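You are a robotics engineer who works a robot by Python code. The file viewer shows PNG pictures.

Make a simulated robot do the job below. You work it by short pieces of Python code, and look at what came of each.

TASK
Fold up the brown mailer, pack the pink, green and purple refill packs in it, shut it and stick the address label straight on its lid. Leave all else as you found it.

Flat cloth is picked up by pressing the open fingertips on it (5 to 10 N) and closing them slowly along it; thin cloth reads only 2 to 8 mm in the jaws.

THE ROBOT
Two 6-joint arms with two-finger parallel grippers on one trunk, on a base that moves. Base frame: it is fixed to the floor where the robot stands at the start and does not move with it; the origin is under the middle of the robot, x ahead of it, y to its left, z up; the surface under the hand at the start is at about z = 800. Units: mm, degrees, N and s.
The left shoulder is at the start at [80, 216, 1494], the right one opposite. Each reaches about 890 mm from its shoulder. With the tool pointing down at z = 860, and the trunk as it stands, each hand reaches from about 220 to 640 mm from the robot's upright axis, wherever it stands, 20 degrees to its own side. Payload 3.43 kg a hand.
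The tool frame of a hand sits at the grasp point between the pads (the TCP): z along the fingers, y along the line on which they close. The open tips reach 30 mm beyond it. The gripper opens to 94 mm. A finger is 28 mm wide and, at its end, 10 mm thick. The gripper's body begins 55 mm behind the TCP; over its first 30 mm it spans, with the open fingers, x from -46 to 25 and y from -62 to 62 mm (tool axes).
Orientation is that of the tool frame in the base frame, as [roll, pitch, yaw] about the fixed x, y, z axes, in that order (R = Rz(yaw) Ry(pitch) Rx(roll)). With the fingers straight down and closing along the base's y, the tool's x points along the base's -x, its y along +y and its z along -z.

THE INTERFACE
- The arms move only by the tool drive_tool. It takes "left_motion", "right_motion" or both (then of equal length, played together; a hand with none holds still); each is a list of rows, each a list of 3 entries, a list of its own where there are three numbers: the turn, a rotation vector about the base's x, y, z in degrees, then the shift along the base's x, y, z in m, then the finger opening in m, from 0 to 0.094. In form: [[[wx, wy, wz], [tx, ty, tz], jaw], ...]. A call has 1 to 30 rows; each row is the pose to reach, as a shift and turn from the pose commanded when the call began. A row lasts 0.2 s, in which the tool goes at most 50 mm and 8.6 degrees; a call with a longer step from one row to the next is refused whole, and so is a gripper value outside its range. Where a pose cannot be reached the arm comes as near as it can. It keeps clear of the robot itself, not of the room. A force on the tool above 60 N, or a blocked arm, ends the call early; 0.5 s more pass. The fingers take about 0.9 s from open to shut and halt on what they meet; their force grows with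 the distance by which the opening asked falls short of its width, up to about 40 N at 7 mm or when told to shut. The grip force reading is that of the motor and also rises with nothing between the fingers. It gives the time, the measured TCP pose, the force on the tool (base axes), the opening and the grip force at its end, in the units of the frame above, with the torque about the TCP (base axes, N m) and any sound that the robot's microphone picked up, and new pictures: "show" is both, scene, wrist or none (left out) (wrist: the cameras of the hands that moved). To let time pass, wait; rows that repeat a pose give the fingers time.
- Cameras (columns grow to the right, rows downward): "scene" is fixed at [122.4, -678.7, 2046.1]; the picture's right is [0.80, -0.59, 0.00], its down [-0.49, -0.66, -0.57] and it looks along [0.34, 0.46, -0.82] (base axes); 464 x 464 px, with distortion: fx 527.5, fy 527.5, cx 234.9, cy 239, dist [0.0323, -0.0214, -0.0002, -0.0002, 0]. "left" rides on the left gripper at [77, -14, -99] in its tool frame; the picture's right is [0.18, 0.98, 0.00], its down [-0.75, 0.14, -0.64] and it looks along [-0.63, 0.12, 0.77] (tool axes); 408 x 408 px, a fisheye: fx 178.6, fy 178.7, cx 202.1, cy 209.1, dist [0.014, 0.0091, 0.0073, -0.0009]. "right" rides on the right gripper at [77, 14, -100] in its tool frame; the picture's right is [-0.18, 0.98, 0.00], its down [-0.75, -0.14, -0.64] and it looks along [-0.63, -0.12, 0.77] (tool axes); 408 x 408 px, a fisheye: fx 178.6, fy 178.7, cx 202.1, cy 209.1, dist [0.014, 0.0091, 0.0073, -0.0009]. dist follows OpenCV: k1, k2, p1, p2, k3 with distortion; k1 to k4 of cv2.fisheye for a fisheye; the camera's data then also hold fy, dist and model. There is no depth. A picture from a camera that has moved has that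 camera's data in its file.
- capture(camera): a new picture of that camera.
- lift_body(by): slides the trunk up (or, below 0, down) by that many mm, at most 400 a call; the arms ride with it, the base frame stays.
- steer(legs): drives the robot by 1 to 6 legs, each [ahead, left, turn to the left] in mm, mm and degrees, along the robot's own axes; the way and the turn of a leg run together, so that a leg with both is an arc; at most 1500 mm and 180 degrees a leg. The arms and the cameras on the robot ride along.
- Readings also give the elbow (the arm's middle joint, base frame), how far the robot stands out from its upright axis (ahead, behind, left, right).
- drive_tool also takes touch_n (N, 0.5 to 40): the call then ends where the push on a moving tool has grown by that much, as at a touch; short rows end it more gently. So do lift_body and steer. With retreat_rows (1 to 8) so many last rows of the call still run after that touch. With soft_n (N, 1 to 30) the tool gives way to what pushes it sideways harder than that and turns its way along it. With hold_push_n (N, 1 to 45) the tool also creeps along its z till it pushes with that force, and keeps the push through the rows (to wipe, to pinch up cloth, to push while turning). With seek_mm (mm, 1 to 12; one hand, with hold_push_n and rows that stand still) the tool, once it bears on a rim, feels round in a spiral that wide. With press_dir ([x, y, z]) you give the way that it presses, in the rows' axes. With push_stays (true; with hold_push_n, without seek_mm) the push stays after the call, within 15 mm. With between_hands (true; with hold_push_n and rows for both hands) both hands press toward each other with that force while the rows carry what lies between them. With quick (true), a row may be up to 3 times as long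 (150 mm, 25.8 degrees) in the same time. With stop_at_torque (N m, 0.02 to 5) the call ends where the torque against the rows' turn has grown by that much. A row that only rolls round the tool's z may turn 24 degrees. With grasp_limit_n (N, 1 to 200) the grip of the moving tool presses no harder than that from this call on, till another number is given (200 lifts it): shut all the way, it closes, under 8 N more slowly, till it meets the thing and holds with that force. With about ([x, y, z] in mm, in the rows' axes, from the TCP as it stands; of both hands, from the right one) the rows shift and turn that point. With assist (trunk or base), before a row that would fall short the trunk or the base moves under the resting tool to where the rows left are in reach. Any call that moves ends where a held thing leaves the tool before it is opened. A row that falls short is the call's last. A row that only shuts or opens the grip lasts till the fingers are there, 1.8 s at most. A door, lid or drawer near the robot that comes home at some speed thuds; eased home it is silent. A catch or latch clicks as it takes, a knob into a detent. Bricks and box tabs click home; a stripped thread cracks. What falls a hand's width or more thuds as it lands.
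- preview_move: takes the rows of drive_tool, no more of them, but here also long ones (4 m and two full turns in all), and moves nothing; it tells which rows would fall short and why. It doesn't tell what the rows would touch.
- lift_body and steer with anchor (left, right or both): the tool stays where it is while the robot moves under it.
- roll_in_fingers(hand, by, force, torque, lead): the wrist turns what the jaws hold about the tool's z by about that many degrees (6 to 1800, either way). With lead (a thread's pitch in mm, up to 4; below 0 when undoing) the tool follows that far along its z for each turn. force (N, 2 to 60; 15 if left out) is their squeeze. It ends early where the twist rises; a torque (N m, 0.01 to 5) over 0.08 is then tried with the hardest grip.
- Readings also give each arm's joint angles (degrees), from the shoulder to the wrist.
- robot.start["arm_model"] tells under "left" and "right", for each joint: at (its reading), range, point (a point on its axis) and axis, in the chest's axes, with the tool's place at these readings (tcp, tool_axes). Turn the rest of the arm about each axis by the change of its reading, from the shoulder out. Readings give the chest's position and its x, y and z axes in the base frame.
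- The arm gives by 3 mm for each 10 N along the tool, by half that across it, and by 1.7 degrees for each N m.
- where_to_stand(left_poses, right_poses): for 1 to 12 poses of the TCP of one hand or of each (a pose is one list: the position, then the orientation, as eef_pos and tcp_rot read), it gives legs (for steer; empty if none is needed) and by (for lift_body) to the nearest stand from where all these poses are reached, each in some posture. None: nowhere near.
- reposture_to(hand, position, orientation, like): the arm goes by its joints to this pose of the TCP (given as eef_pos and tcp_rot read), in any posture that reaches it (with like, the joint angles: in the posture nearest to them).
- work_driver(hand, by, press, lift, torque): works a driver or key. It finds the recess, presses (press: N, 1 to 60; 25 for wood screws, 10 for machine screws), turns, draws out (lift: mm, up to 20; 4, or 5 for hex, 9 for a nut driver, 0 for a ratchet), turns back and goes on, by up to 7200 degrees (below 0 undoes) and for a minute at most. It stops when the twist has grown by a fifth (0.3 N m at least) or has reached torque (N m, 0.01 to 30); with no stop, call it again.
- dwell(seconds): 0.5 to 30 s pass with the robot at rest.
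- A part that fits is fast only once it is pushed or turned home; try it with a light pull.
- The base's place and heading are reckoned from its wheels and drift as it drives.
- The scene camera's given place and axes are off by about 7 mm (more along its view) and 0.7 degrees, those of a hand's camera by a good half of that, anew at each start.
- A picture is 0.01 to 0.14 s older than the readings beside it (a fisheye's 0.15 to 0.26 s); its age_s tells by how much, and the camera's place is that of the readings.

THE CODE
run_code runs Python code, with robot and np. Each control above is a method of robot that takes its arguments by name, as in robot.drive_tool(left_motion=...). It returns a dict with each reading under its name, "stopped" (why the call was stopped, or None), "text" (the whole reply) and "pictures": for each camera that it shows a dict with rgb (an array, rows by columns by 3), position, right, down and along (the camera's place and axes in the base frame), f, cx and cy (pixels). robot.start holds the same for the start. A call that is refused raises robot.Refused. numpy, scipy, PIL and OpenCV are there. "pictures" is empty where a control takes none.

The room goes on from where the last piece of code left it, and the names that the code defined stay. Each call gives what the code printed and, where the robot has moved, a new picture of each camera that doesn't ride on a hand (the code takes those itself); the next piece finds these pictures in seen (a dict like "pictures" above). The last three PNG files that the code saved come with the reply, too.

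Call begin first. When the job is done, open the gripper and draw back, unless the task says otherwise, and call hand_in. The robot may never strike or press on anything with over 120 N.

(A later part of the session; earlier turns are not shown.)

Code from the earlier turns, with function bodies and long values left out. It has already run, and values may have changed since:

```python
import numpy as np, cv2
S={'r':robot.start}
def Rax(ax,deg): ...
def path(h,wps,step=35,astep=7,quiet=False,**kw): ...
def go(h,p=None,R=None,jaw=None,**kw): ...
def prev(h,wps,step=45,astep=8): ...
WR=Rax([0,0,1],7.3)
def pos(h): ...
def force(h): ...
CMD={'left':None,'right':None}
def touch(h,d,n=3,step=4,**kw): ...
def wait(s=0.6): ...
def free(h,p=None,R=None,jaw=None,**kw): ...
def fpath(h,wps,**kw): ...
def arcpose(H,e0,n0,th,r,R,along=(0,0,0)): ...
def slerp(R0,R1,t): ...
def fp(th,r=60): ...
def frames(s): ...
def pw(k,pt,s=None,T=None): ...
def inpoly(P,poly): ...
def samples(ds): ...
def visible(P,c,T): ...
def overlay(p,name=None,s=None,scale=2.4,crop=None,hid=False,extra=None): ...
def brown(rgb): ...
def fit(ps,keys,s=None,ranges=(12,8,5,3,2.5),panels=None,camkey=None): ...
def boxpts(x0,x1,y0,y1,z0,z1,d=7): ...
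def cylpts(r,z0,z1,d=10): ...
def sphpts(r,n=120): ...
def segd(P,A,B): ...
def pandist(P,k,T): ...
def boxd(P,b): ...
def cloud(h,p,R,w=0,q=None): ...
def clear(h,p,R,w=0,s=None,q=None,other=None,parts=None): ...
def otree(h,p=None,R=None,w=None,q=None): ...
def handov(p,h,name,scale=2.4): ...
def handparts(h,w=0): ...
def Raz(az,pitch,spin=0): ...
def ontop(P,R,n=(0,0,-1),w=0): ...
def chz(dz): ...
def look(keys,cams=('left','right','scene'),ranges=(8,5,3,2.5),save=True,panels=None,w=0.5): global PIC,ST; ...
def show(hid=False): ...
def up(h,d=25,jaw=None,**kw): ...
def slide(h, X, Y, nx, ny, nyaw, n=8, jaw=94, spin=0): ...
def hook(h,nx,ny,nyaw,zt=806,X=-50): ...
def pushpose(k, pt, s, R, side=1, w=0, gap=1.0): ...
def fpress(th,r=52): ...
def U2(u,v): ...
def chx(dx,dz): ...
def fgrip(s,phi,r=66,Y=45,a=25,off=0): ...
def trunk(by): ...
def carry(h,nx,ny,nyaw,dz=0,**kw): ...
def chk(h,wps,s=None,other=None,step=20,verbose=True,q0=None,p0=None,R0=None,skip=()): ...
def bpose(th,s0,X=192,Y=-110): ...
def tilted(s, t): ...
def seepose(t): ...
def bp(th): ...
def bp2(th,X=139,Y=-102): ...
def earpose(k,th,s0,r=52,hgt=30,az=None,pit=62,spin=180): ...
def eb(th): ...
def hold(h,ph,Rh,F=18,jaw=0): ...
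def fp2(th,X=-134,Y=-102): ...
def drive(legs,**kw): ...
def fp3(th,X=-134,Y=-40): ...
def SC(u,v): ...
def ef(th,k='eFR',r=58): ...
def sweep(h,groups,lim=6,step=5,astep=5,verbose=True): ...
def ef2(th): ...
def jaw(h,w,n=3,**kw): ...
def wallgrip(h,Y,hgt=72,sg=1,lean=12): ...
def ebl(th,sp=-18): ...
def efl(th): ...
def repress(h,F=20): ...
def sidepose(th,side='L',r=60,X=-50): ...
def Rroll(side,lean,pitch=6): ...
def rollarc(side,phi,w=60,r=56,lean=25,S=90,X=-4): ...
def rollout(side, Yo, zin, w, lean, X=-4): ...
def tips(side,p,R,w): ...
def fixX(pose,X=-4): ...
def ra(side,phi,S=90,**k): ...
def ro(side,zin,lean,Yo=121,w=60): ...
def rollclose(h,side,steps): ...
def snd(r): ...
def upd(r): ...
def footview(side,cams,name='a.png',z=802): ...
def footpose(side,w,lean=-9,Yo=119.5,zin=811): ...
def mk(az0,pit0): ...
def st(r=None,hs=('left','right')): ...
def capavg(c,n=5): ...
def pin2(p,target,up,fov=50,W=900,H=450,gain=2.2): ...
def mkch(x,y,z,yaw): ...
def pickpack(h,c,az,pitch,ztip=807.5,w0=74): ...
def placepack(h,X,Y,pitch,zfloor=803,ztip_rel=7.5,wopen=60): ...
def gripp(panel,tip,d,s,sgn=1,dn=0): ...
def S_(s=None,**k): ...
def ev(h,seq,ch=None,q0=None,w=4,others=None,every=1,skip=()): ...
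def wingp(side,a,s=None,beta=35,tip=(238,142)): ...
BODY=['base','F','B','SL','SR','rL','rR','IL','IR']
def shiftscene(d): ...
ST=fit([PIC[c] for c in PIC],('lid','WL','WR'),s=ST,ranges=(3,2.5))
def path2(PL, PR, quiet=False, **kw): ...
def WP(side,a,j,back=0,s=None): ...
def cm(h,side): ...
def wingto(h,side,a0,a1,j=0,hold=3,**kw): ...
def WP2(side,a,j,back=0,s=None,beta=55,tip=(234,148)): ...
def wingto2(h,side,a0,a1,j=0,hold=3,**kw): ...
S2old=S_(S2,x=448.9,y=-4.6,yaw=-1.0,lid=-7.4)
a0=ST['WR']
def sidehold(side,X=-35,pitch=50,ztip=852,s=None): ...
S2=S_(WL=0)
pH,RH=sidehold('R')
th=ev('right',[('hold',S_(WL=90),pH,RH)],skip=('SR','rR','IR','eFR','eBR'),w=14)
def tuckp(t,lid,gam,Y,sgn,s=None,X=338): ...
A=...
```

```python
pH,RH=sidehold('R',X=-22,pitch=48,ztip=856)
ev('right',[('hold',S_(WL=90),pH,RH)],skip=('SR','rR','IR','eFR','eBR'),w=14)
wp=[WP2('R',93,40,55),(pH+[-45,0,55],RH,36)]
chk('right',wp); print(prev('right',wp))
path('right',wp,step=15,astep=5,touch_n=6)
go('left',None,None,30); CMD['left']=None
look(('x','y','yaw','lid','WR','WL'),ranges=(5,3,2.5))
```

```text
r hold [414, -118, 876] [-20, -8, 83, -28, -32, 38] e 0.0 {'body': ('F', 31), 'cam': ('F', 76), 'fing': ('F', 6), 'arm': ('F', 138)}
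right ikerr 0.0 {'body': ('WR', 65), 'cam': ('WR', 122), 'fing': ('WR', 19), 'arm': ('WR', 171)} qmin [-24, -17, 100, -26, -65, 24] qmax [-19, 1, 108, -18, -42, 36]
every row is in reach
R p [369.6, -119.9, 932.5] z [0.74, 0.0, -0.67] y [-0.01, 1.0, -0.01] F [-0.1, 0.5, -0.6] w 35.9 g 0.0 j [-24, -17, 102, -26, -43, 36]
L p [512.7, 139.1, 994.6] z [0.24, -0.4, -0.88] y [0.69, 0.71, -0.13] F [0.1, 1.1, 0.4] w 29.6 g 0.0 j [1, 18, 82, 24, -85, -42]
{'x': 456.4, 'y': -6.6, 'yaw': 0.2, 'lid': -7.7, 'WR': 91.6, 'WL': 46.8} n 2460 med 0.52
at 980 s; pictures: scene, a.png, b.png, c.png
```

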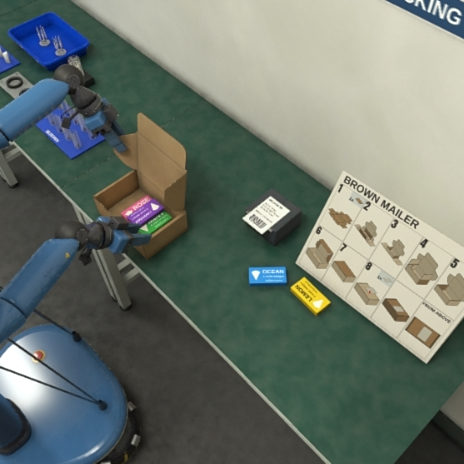

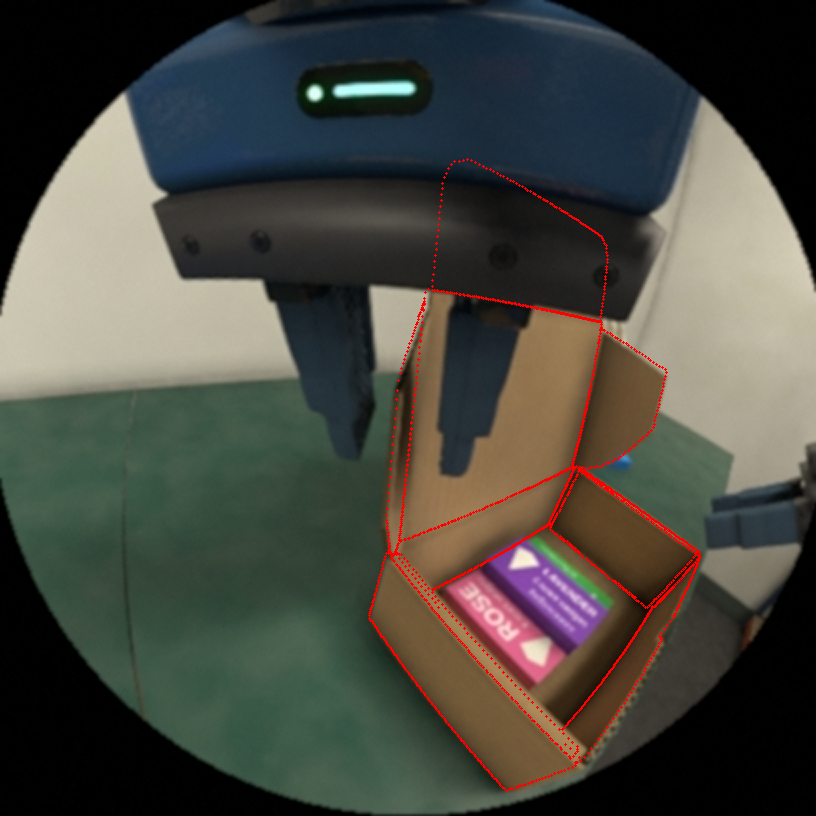

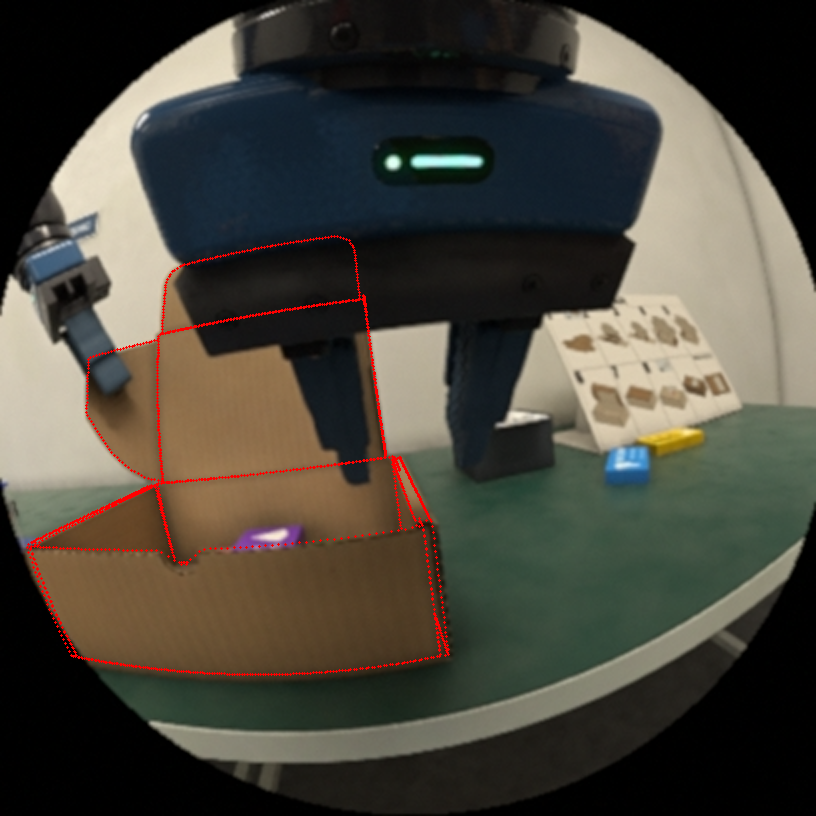

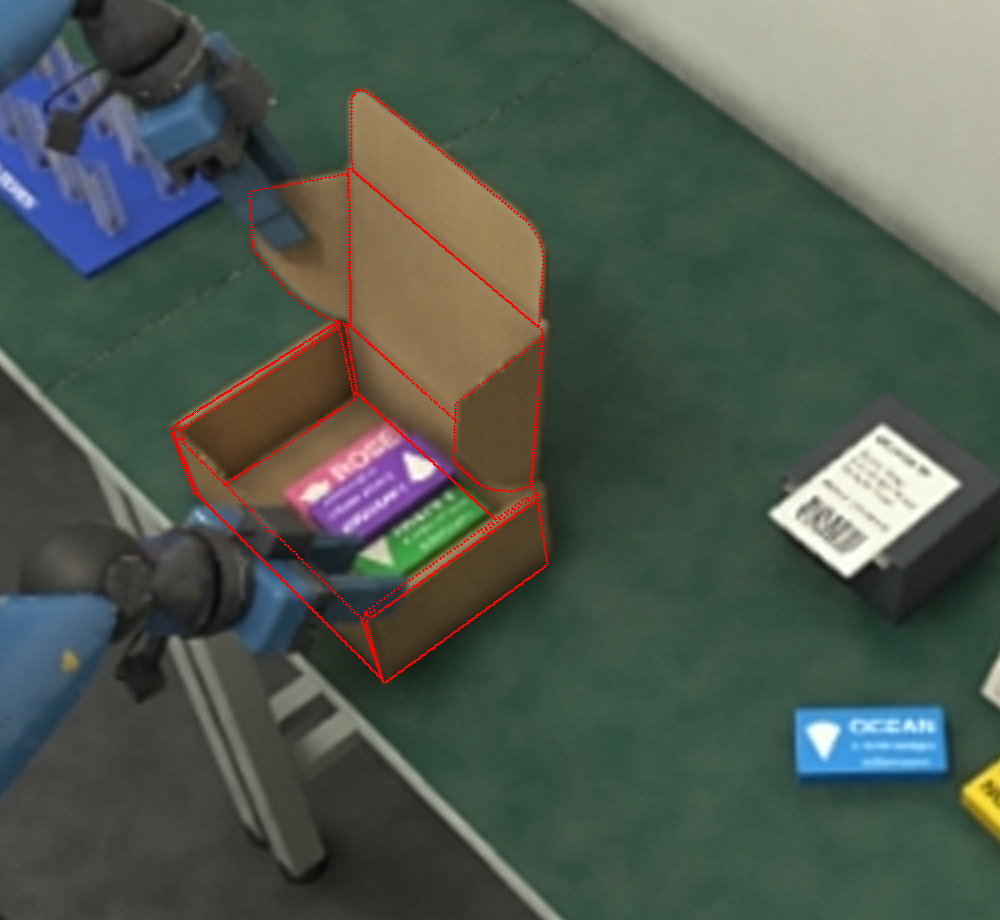

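```python
pH,RH=sidehold('R',X=-20,pitch=48,ztip=857)
r=path('right',[(pH+[-15,0,35],RH,36),(pH,RH,36)],step=6,touch_n=5)
r=path('right',[(pH,RH,22)]*2+[(pH,RH,0)]*4)
look(('x','y','yaw','lid','WR','WL'),ranges=(4,3,2.5),save=False); S2=S_(WL=0,WR=0); a0=ST['WL']
path('left',[WP2('L',a0,30)],step=10,astep=4,touch_n=6)
path('left',[WP2('L',a0,14)]*2+[WP2('L',a0,0)]*5)
print(prev('left',[WP2('L',a,0) for a in (70,100,120,137)]))
for b0,b1 in ((a0,90),(90,120),(120,137),(137,96)):
    r=wingto2('left','L',b0,b1)
    if r['stopped']: break
go('left',*WP2('L',93,50)); ST.update(WL=92)
look(('x','y','yaw','lid','WR','WL'),ranges=(6,4,3,2.5))
```

```text
R p [415.0, -120.3, 877.7] z [0.74, -0.0, -0.67] y [0.0, 1.0, -0.01] F [-0.2, 0.0, -0.2] w 35.9 g 0.1 j [-20, -8, 84, -28, -33, 38]
R p [415.1, -120.3, 878.0] z [0.74, -0.0, -0.67] y [-0.0, 1.0, -0.0] F [-1.0, 0.0, 1.7] w 13.5 g 11.9 j [-20, -8, 84, -28, -33, 37]
{'x': 456.5, 'y': -6.1, 'yaw': 0.1, 'lid': -7.6, 'WR': 90.6, 'WL': 47.4} n 2021 med 0.47
L p [504.9, 142.7, 986.8] z [0.47, -0.56, -0.68] y [0.67, 0.73, -0.13] F [-1.0, -0.6, 0.2] w 29.6 g 0.0 j [6, 9, 85, 40, -69, -51]
L p [504.7, 141.6, 986.7] z [0.48, -0.55, -0.68] y [0.66, 0.74, -0.13] F [-0.4, -0.7, 2.6] w 6.6 g 31.8 j [6, 9, 85, 40, -68, -51]
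every row is in reach
L 90 M -0.082 F [-0.4  1.8  1.8] None False
L 120 M -0.14 F [1.  3.7 2.8] None False
L 137 M -0.088 F [1.9 4.4 3.9] None False
L 96 M 0.014 F [ 0.2 -0.5 -0.1] None False
L p [486.6, 92.7, 989.5] z [0.69, 0.04, -0.72] y [-0.05, 1.0, 0.01] F [0.2, -0.3, -0.5] w 49.8 g 0.0 j [-20, 3, 95, -19, -58, 27]
{'x': 461.3, 'y': -8.2, 'yaw': 0.4, 'lid': -6.1, 'WR': 92.3, 'WL': 91.6} n 1688 med 0.36
at 1004 s; pictures: scene, a.png, b.png, c.png
```

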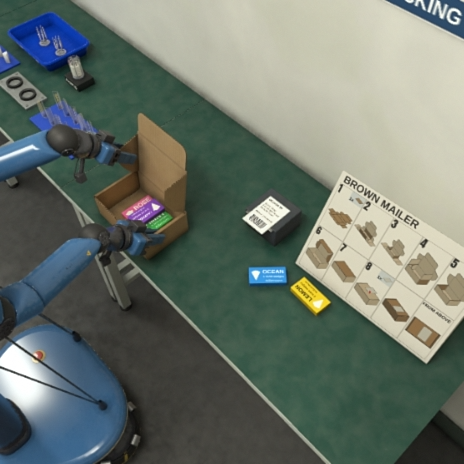

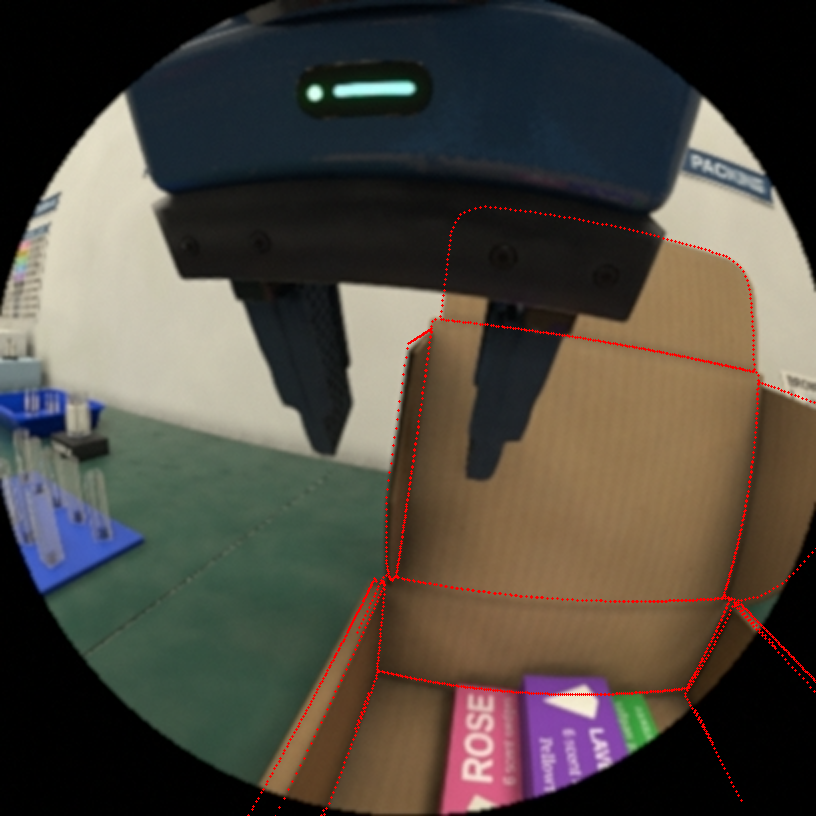

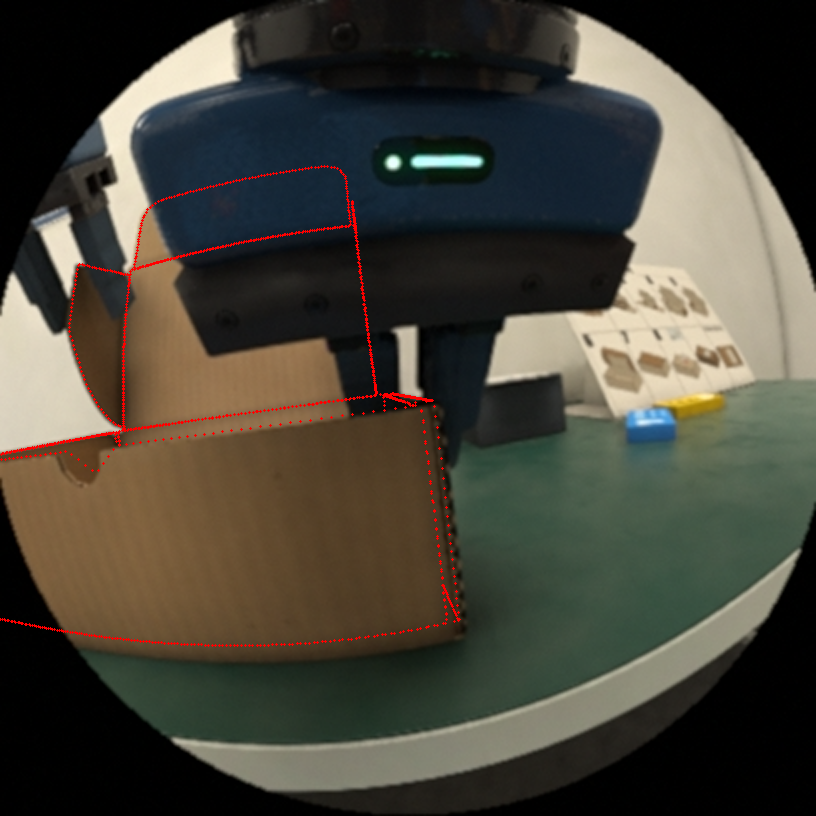

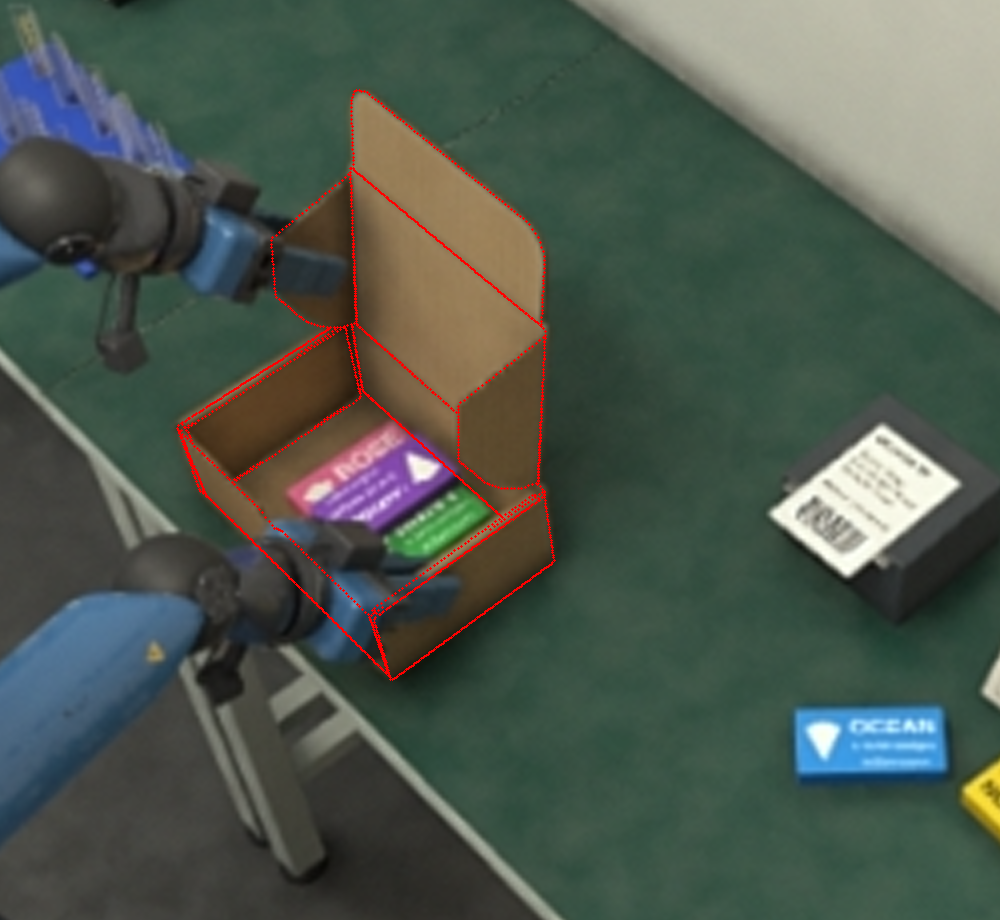

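```python
ST.update(x=456.5,y=-6.1,yaw=0.1,lid=-7.6,WL=92,WR=92); S2=dict(ST)
def TP(t,j,back=0,lid=None,dz=0):
    _,p,R=tuckp(t,S2['lid'] if lid is None else lid,0,35,-1,S2,X=336); return (p-R[:,2]*back+[0,0,dz],R,j)
wp=[WP2('L',93,40,55),([450,110,1120],Raz(-30,30),36),([520,70,1160],Raz(-70,10),36),TP(0,36,52)]
oh=otree('right')
chk('left',wp,other=oh); t=prev('left',wp); print(t)
ev('left',[(a,)+tuckp(a,-7.6,0,35,-1,S2,X=336) for a in (0,50,75,95,112)],q0=[0,30,0,70,0,-100,90],others=[oh]*5,skip=('T',),w=7)
if 'every row' in t:
    path('left',wp[:1],step=12,touch_n=6); path('left',wp[1:],step=25,astep=6)
    look(('lid',),ranges=(4,3,2.5))
```

```text
left ikerr 10.0 {'body': ('WL', 64), 'cam': ('hand', 114), 'fing': ('WL', 17), 'arm': ('hand', 168)} qmin [-22, -2, 32, -20, -115, -73] qmax [-8, 62, 118, 12, -61, 27]
left hand would fall short: row 13, 14, 15 (row 13: joint 5 at its end (1 is at the shoulder); short by 15.0 mm and 8.0 degrees; another posture of the arm reaches the last pose; with assist the robot looks for a place from which the rows are in reach)
l 0 [576, 29, 1089] [-16, 60, 28, 3, -98, -73] e 0.0 {'body': ('T', 51), 'cam': ('T', 83), 'fing': ('lid', 41), 'arm': ('T', 159)}
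l 50 [518, 29, 1075] [-25, 14, 97, -16, -76, -66] e 0.0 {'body': ('T', 51), 'cam': ('T', 83), 'fing': ('lid', 41), 'arm': ('T', 157)}
l 75 [499, 29, 1051] [-30, 2, 96, -39, -45, -46] e 0.0 {'body': ('T', 51), 'cam': ('T', 83), 'fing': ('lid', 41), 'arm': ('hand', 115)}
l 95 [492, 29, 1028] [-32, 0, 82, -91, -32, 5] e 0.0 {'body': ('T', 51), 'cam': ('T', 83), 'fing': ('lid', 39), 'arm': ('hand', 70)}
l 112 [493, 29, 1007] [-32, 6, 58, -135, -48, 49] e 0.0 {'body': ('hand', 38), 'cam': ('WL', 64), 'fing': ('lid', 32), 'arm': ('hand', 50)}
at 1004 s; pictures: scene
```

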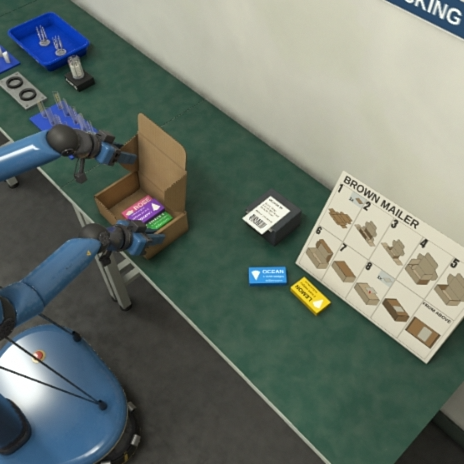

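```python
R0_=TP(0,36,52)[1]
wp=[WP2('L',93,40,55),([460,100,1110],Rax([0,1,0],-42)@Raz(-45,0),36),([535,50,1150],Rax([0,1,0],-18)@Raz(-85,0),36),TP(0,36,52)]
chk('left',wp,other=oh); t=prev('left',wp); print(t)
if 'every row' in t:
    path('left',wp[:1],step=12,touch_n=6); path('left',wp[1:],step=25,astep=6)
    look(('lid',),ranges=(4,3,2.5))
```

```text
left ikerr 0.0 {'body': ('WL', 64), 'cam': ('hand', 114), 'fing': ('WL', 17), 'arm': ('hand', 168)} qmin [-22, -2, 32, -20, -111, -73] qmax [-16, 62, 118, 3, -61, 27]
every row is in reach
L p [449.5, 92.0, 1029.2] z [0.69, 0.04, -0.72] y [-0.05, 1.0, 0.01] F [-0.1, -0.1, 0.6] w 39.4 g 0.0 j [-23, -2, 108, -20, -66, 27]
L p [584.5, 26.1, 1141.2] z [-0.19, 0.01, -0.98] y [0.98, 0.0, -0.19] F [0.9, 0.7, 0.7] w 35.3 g 0.0 j [-16, 62, 32, 3, -105, -73]
{'lid': -7.3} n 1984 med 0.75
at 1012 s; pictures: scene, a.png, b.png, c.png
```

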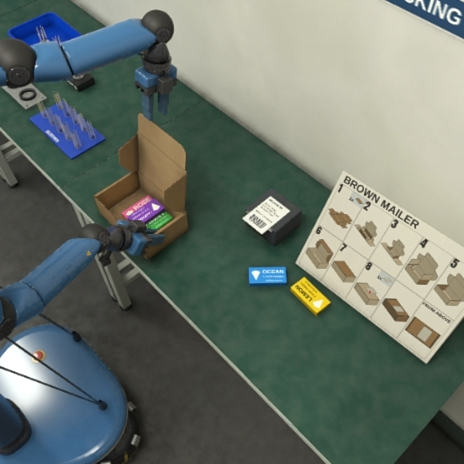

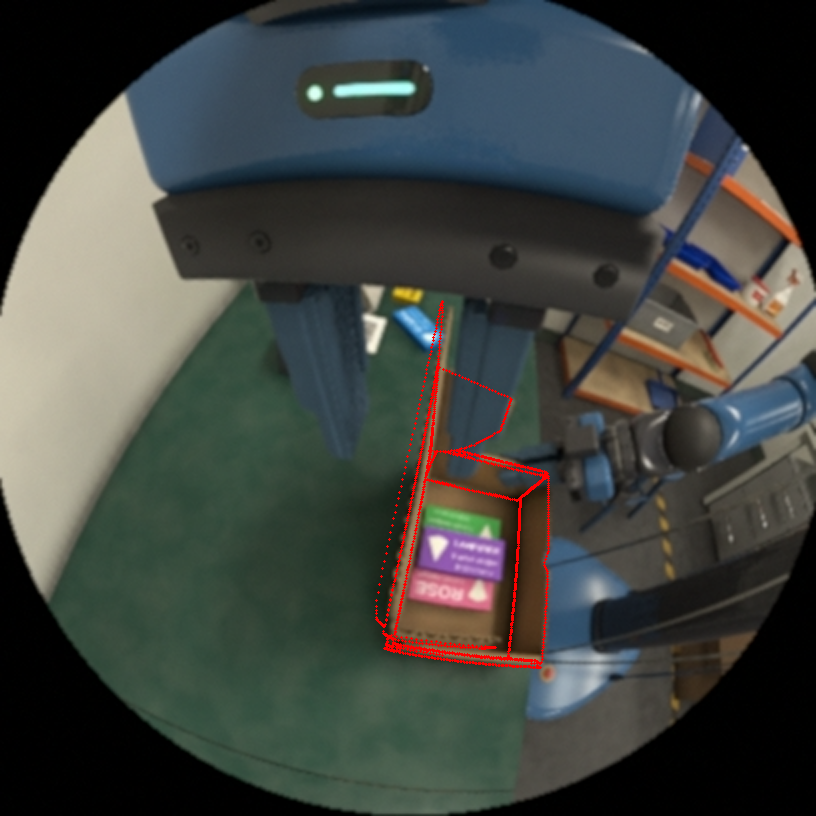

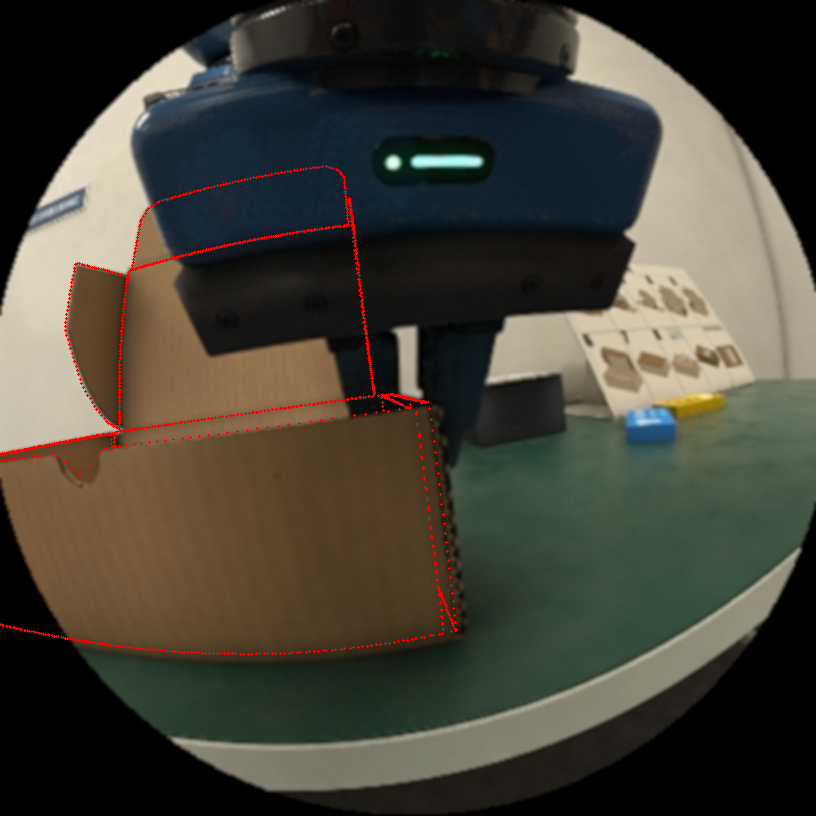

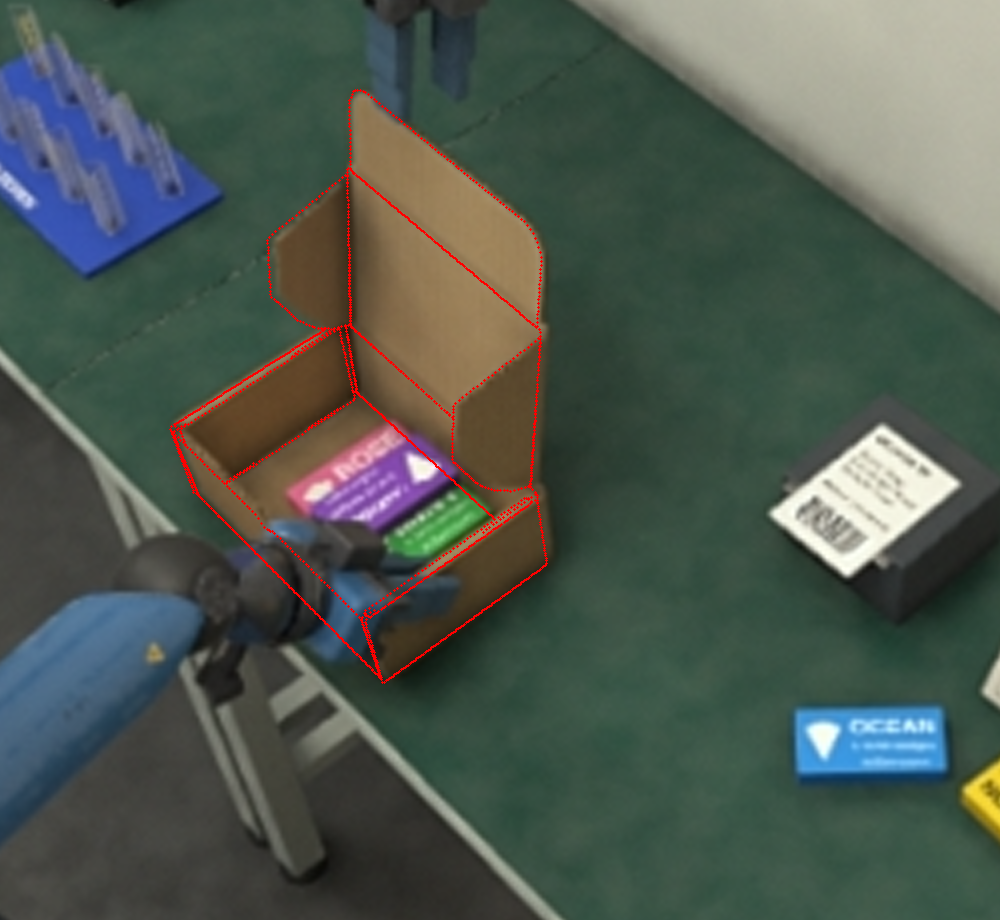

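```python
S2['lid']=-6.4
r=path('left',[TP(0,34,45),TP(0,34)],step=7,touch_n=5)
r=path('left',[TP(0,14)]*2+[TP(0,0)]*5)
def tm():
    r=S['r']; F=WR.T@np.array(r['left_contact_force']); Tq=WR.T@np.array(r['left_wrist_torque']); c=pw('lid',(295.5,0),S2)
    return round(float((Tq+np.cross((pos('left')-c)/1000,F))[1]),3)
for b0,b1 in ((0,30),(30,60),(60,85),(85,100),(100,110)):
    n=int(np.ceil((b1-b0)/3)); A=list(np.linspace(b0,b1,n+1)[1:])+[b1]*2
    r=path('left',[TP(a,0,dz=0.8*min(a/60,1)) for a in A],quiet=True,touch_n=10); print(b1,'M',tm(),'FL',np.round(force('left'),1),'FR',np.round(force('right'),1),r['stopped'],'short' in r['text'])
    if r['stopped'] or np.linalg.norm(force('left'))>14: break
ST.update(T=b1,lid=-6.4); st()
look(('lid','T'),ranges=(5,3,2.5))
```

```text
SOUND ['heard: click, click']
L p [572.6, 27.4, 1090.0] z [-0.18, 0.0, -0.98] y [0.98, 0.0, -0.18] F [1.8, -0.0, -0.2] w 34.6 g 0.1 j [-17, 56, 35, 3, -101, -73]
  NOTE: heard: click, click
L p [572.6, 27.3, 1089.6] z [-0.18, 0.0, -0.98] y [0.98, 0.0, -0.18] F [-0.6, -0.6, 0.8] w 6.7 g 33.1 j [-17, 56, 35, 3, -101, -73]
30 M 0.341 FL [-1.3 -0.1  4.7] FR [2.4 1.  0.9] None False
60 M 0.208 FL [-2.1 -0.8  4.5] FR [1.2 0.7 1. ] None False
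85 M 0.223 FL [-1.2 -0.2  3.8] FR [ 1.7  1.4 -0.6] None False
100 M 0.13 FL [-0.9  0.3  2.4] FR [0.4 0.9 0.7] None False
110 M 0.171 FL [-1.  -1.1  2.6] FR [1.3 2.  0.7] None False
L p [488.7, 27.8, 1010.9] z [0.99, 0.01, 0.17] y [-0.17, -0.0, 0.99] F [-1.0, -1.1, 2.6] w 6.6 g 32.7 j [-32, 5, 62, -132, -46, 46]
R p [415.1, -120.1, 877.9] z [0.74, -0.0, -0.67] y [-0.0, 1.0, -0.0] F [1.3, 2.0, 0.7] w 13.4 g 10.9 j [-20, -8, 84, -28, -33, 38]
{'lid': -10.1, 'T': 108.9} n 1239 med 0.5
at 1029 s; pictures: scene, a.png, b.png, c.png
```

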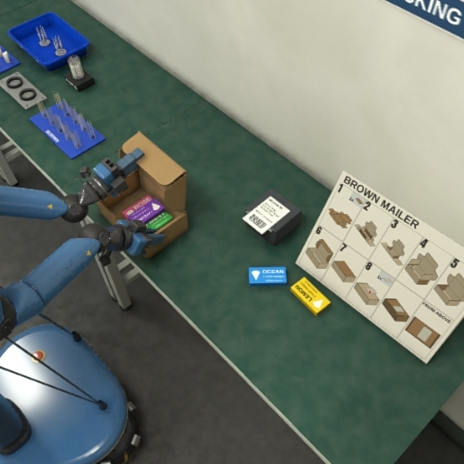

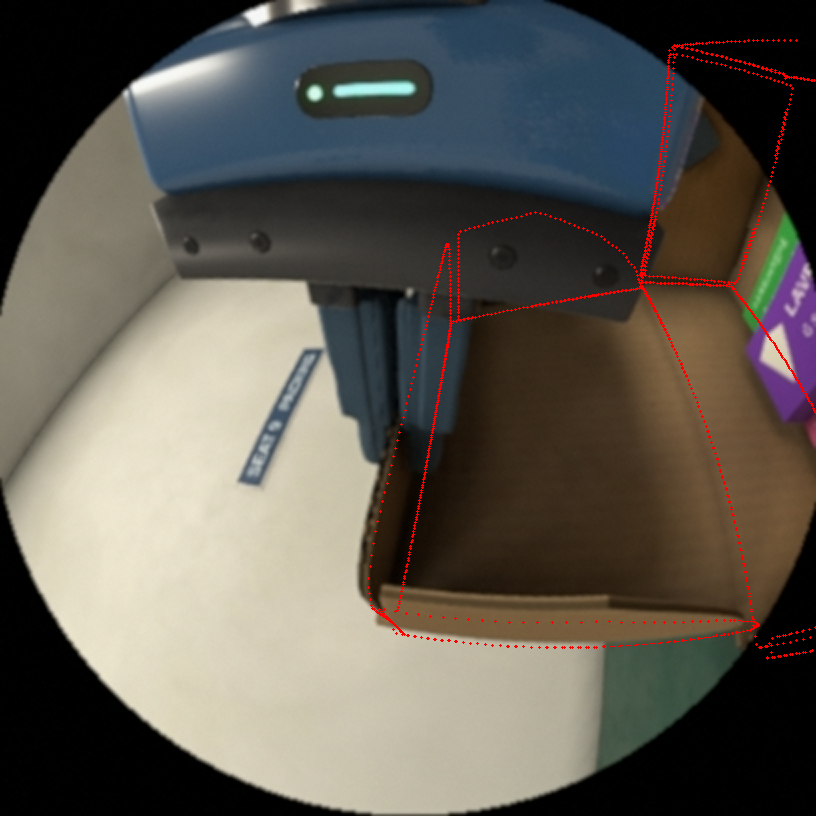

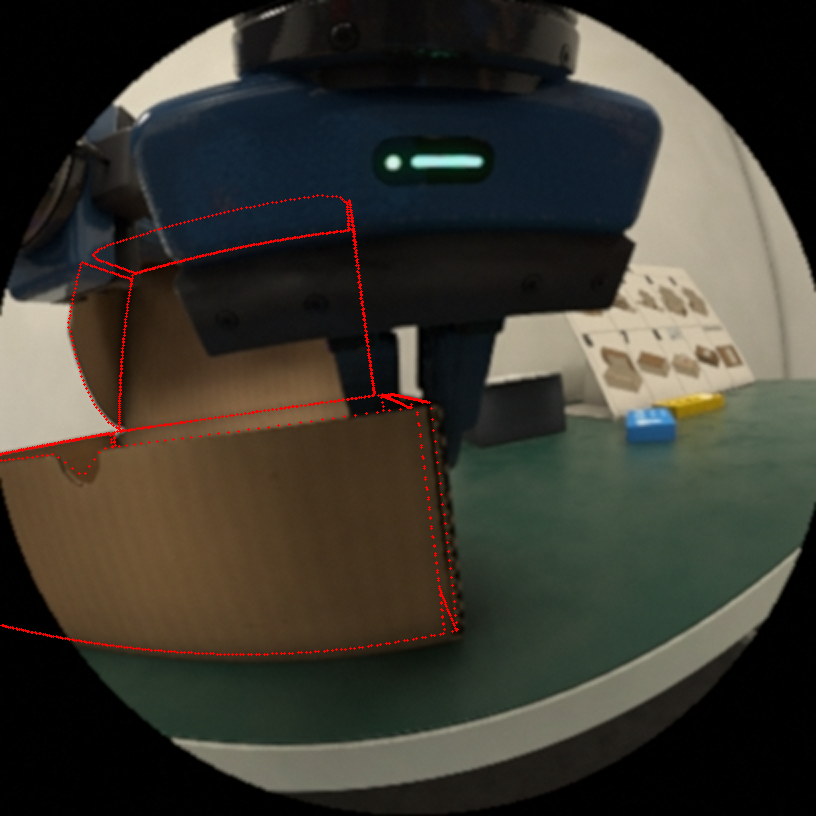

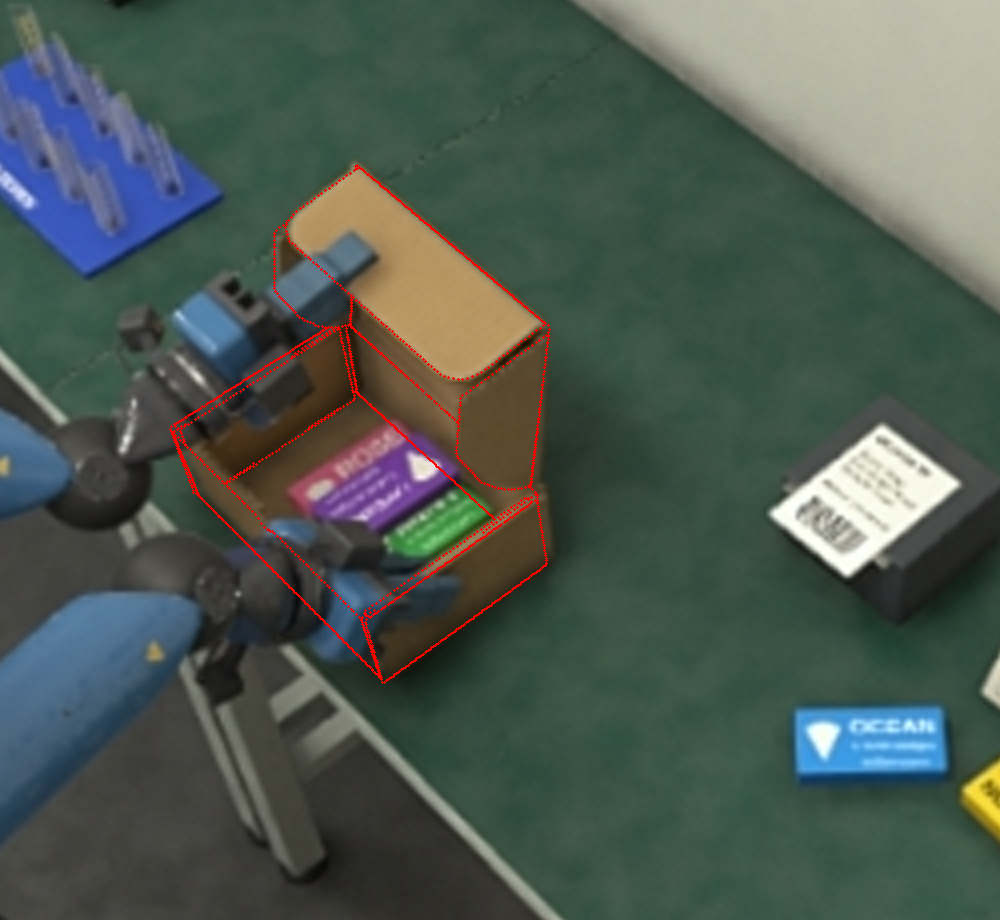

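```python
A=np.linspace(110,76,12)[1:]
r=path('left',[TP(a,0,dz=0.8) for a in A]+[TP(76,0,dz=0.8)]*2,touch_n=10); print(tm())
r=path('left',[TP(76,40,dz=0.8)]*3+[TP(76,40,60)],step=10,touch_n=8)
ST.update(T=74,lid=-7)
wait(2)
r=jaw('right',36,5); st()
wait(2)
look(('x','y','yaw','lid','T'),ranges=(6,4,3,2.5))
```

```text
L p [493.8, 26.3, 1049.5] z [0.91, 0.01, -0.41] y [0.41, 0.0, 0.91] F [-0.6, -0.3, 0.7] w 6.6 g 32.6 j [-31, 1, 96, -43, -44, -42]
-0.006
L p [440.0, 26.6, 1076.0] z [0.91, 0.01, -0.41] y [0.41, 0.0, 0.91] F [-0.8, 0.1, 0.4] w 40.3 g 0.0 j [-36, -6, 108, -44, -51, -42]
L p [440.3, 26.6, 1076.0] z [0.91, 0.01, -0.41] y [0.41, 0.0, 0.91] F [-1.5, -0.5, -0.1] w 40.3 g 0.0 j [-36, -6, 108, -44, -51, -42]
R p [415.1, -120.3, 878.1] z [0.74, -0.0, -0.67] y [-0.0, 1.0, -0.0] F [-0.6, -0.5, 0.1] w 36.3 g 0.1 j [-20, -8, 84, -28, -33, 37]
{'x': 460.5, 'y': -8.5, 'yaw': 0.5, 'lid': -8.0, 'T': 76.3} n 2145 med 0.45
at 1042 s; pictures: scene, a.png, b.png, c.png
```

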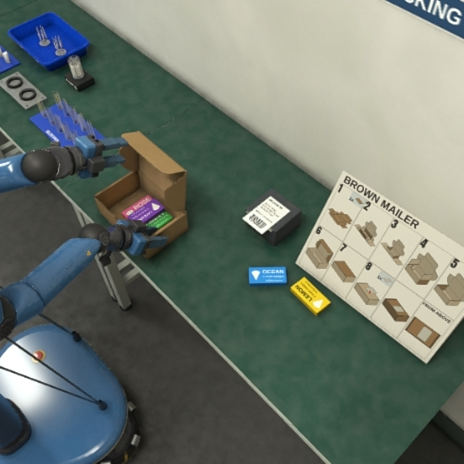

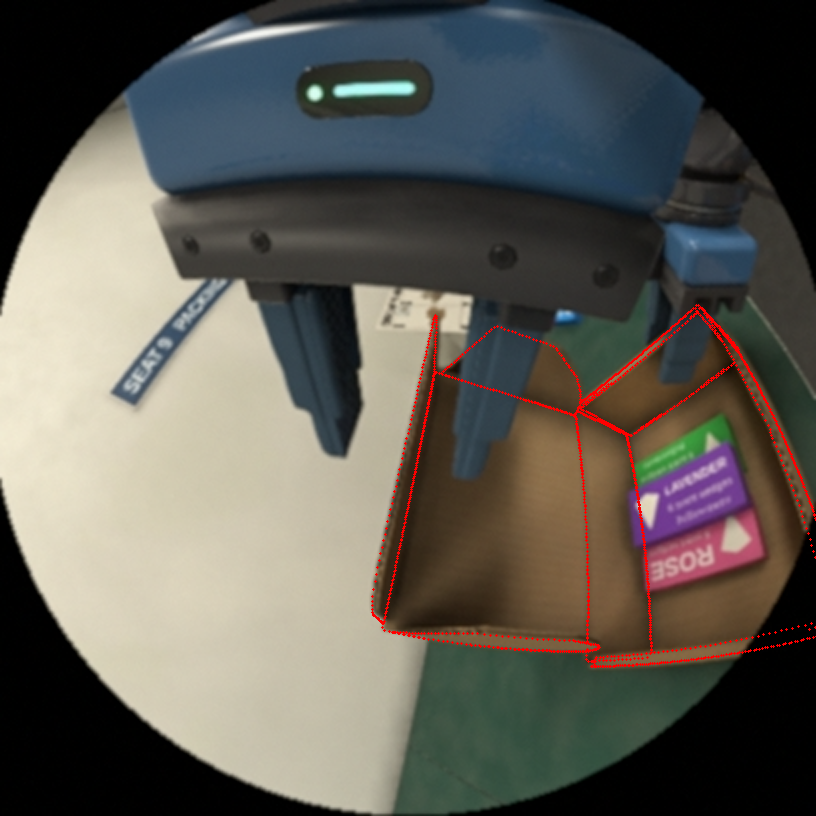

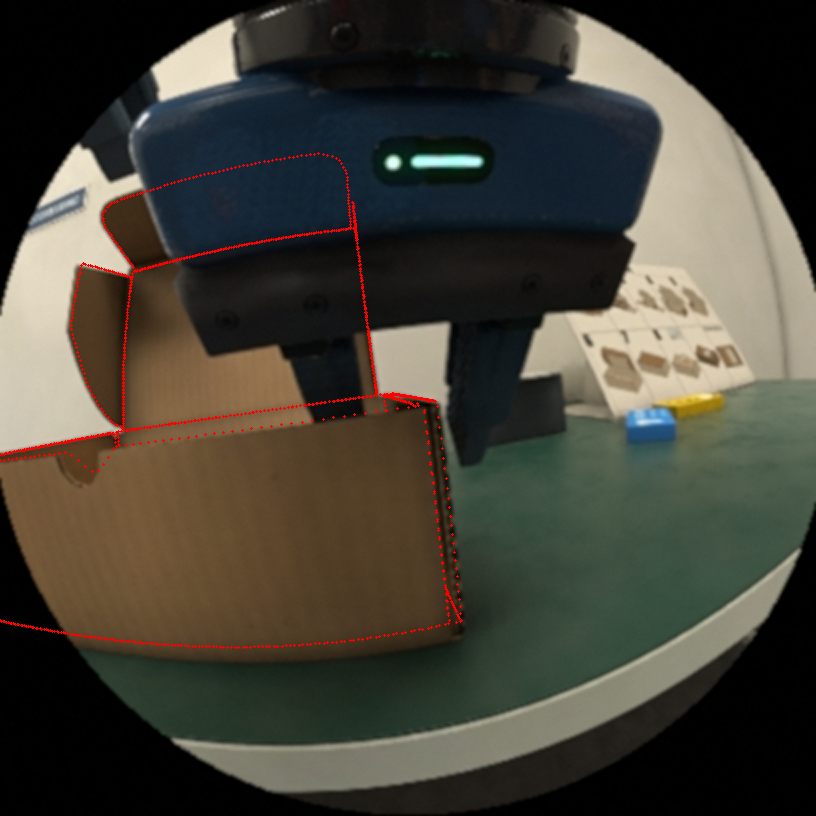

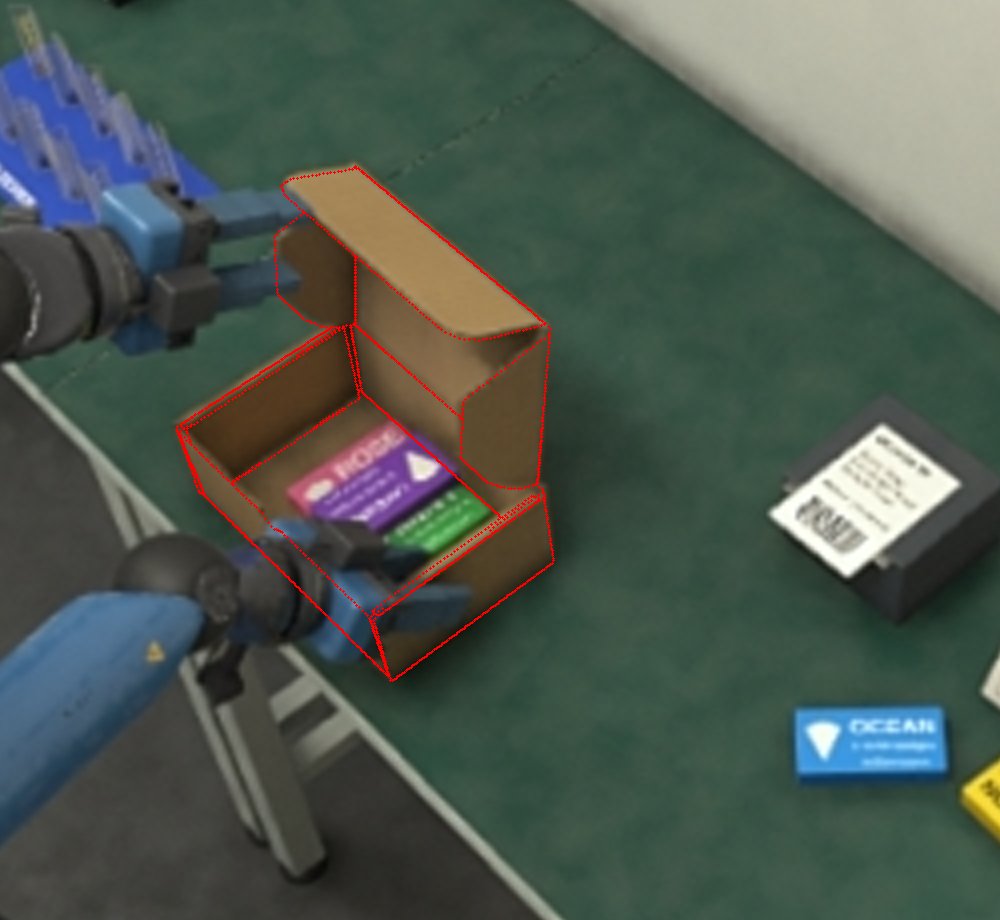

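```python
ST.update(x=458,y=-7.3,yaw=0.3)
fpath('left',[([380,150,1060],Rax([0,1,0],-50)@Raz(-45,0),36),([370,220,1020],Raz(0,45),36)],step=25,astep=6)
def tabtest(h,side):
    pH,RH=sidehold(side,X=-20,pitch=48,ztip=857)
    fpath(h,[(pH,RH,36)],step=6,touch_n=6,quiet=True)
    for i in range(2):
        r=jaw(h,0,5,grasp_limit_n=200); print('pinch',r[h+'_width'],r[h+'_gripper_force'],np.round(force(h),1))
        r=jaw(h,36,4); wait(1); print('released')
    go(h,pH+[-12,0,42],RH,36,step=8,quiet=True,touch_n=6)
    jaw(h,0,5)
    for i in range(2):
        r=touch(h,[0,0,-22],10,step=1.5,quiet=True); print('press',np.round(pos(h),1),np.round(force(h),1)); wait(0.5)
        up(h,10,quiet=True); wait(1); print('released')
tabtest('right','R')
```

```text
L p [369.5, 219.6, 1017.8] z [0.71, 0.01, -0.7] y [-0.0, 1.0, 0.01] F [-0.2, 0.5, -0.1] w 40.3 g 0.0 j [1, -20, 121, 0, -55, -1]
pinch 12.9 40.2 [-0.5 -0.8  0.2]
released
pinch 12.9 39.6 [-0.1 -0.2  0.8]
released
press [ 403.8 -119.1  912.7] [-0.2 -0.1  1.8]
released
press [ 405.5 -119.1  911.3] [ 0.9 -0.5  2. ]
released
at 1068 s; pictures: scene
```

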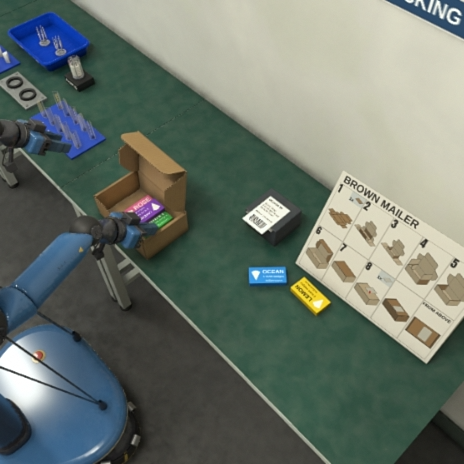

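```python
free('right',[370,-200,980],Raz(0,35),0)
pH,RH=sidehold('L',X=-20,pitch=48,ztip=857)
wp=[(pH+[-40,0,55],RH,36),(pH+[-15,0,35],RH,36)]
print(prev('left',wp)); path('left',wp,step=15)
look(('x','y','yaw'),ranges=(4,3,2.5),panels=BODY,save=False)
tabtest('left','L')
look(('x','y','yaw','lid','T','WL','WR'),ranges=(4,3,2.5))
```

```text
R p [369.1, -200.8, 979.0] z [0.57, 0.01, -0.82] y [-0.0, 1.0, 0.01] F [0.6, -0.2, -1.1] w 0.2 g 30.9 j [-4, -16, 115, -2, -64, 4]
every row is in reach
L p [400.6, 107.0, 909.7] z [0.74, 0.01, -0.67] y [-0.01, 1.0, 0.01] F [0.1, -0.0, 0.5] w 36.1 g 0.2 j [-23, -11, 93, -28, -40, 39]
{'x': 455.1, 'y': -7.6, 'yaw': 0.0} n 1239 med 0.52
pinch 12.8 39.7 [-0.5  1.   0.1]
released
pinch 12.6 39.4 [0.2 0.2 0.4]
released
press [401.5 103.1 911.5] [-0.7  0.7  3.3]
released
press [400.7 103.5 911.3] [-0.3  0.5  2.8]
released
{'x': 456.1, 'y': -8.8, 'yaw': -0.7, 'lid': -9.8, 'T': 76.9, 'WL': 93.5, 'WR': 93.0} n 2223 med 0.54
at 1097 s; pictures: scene, a.png, b.png, c.png
```

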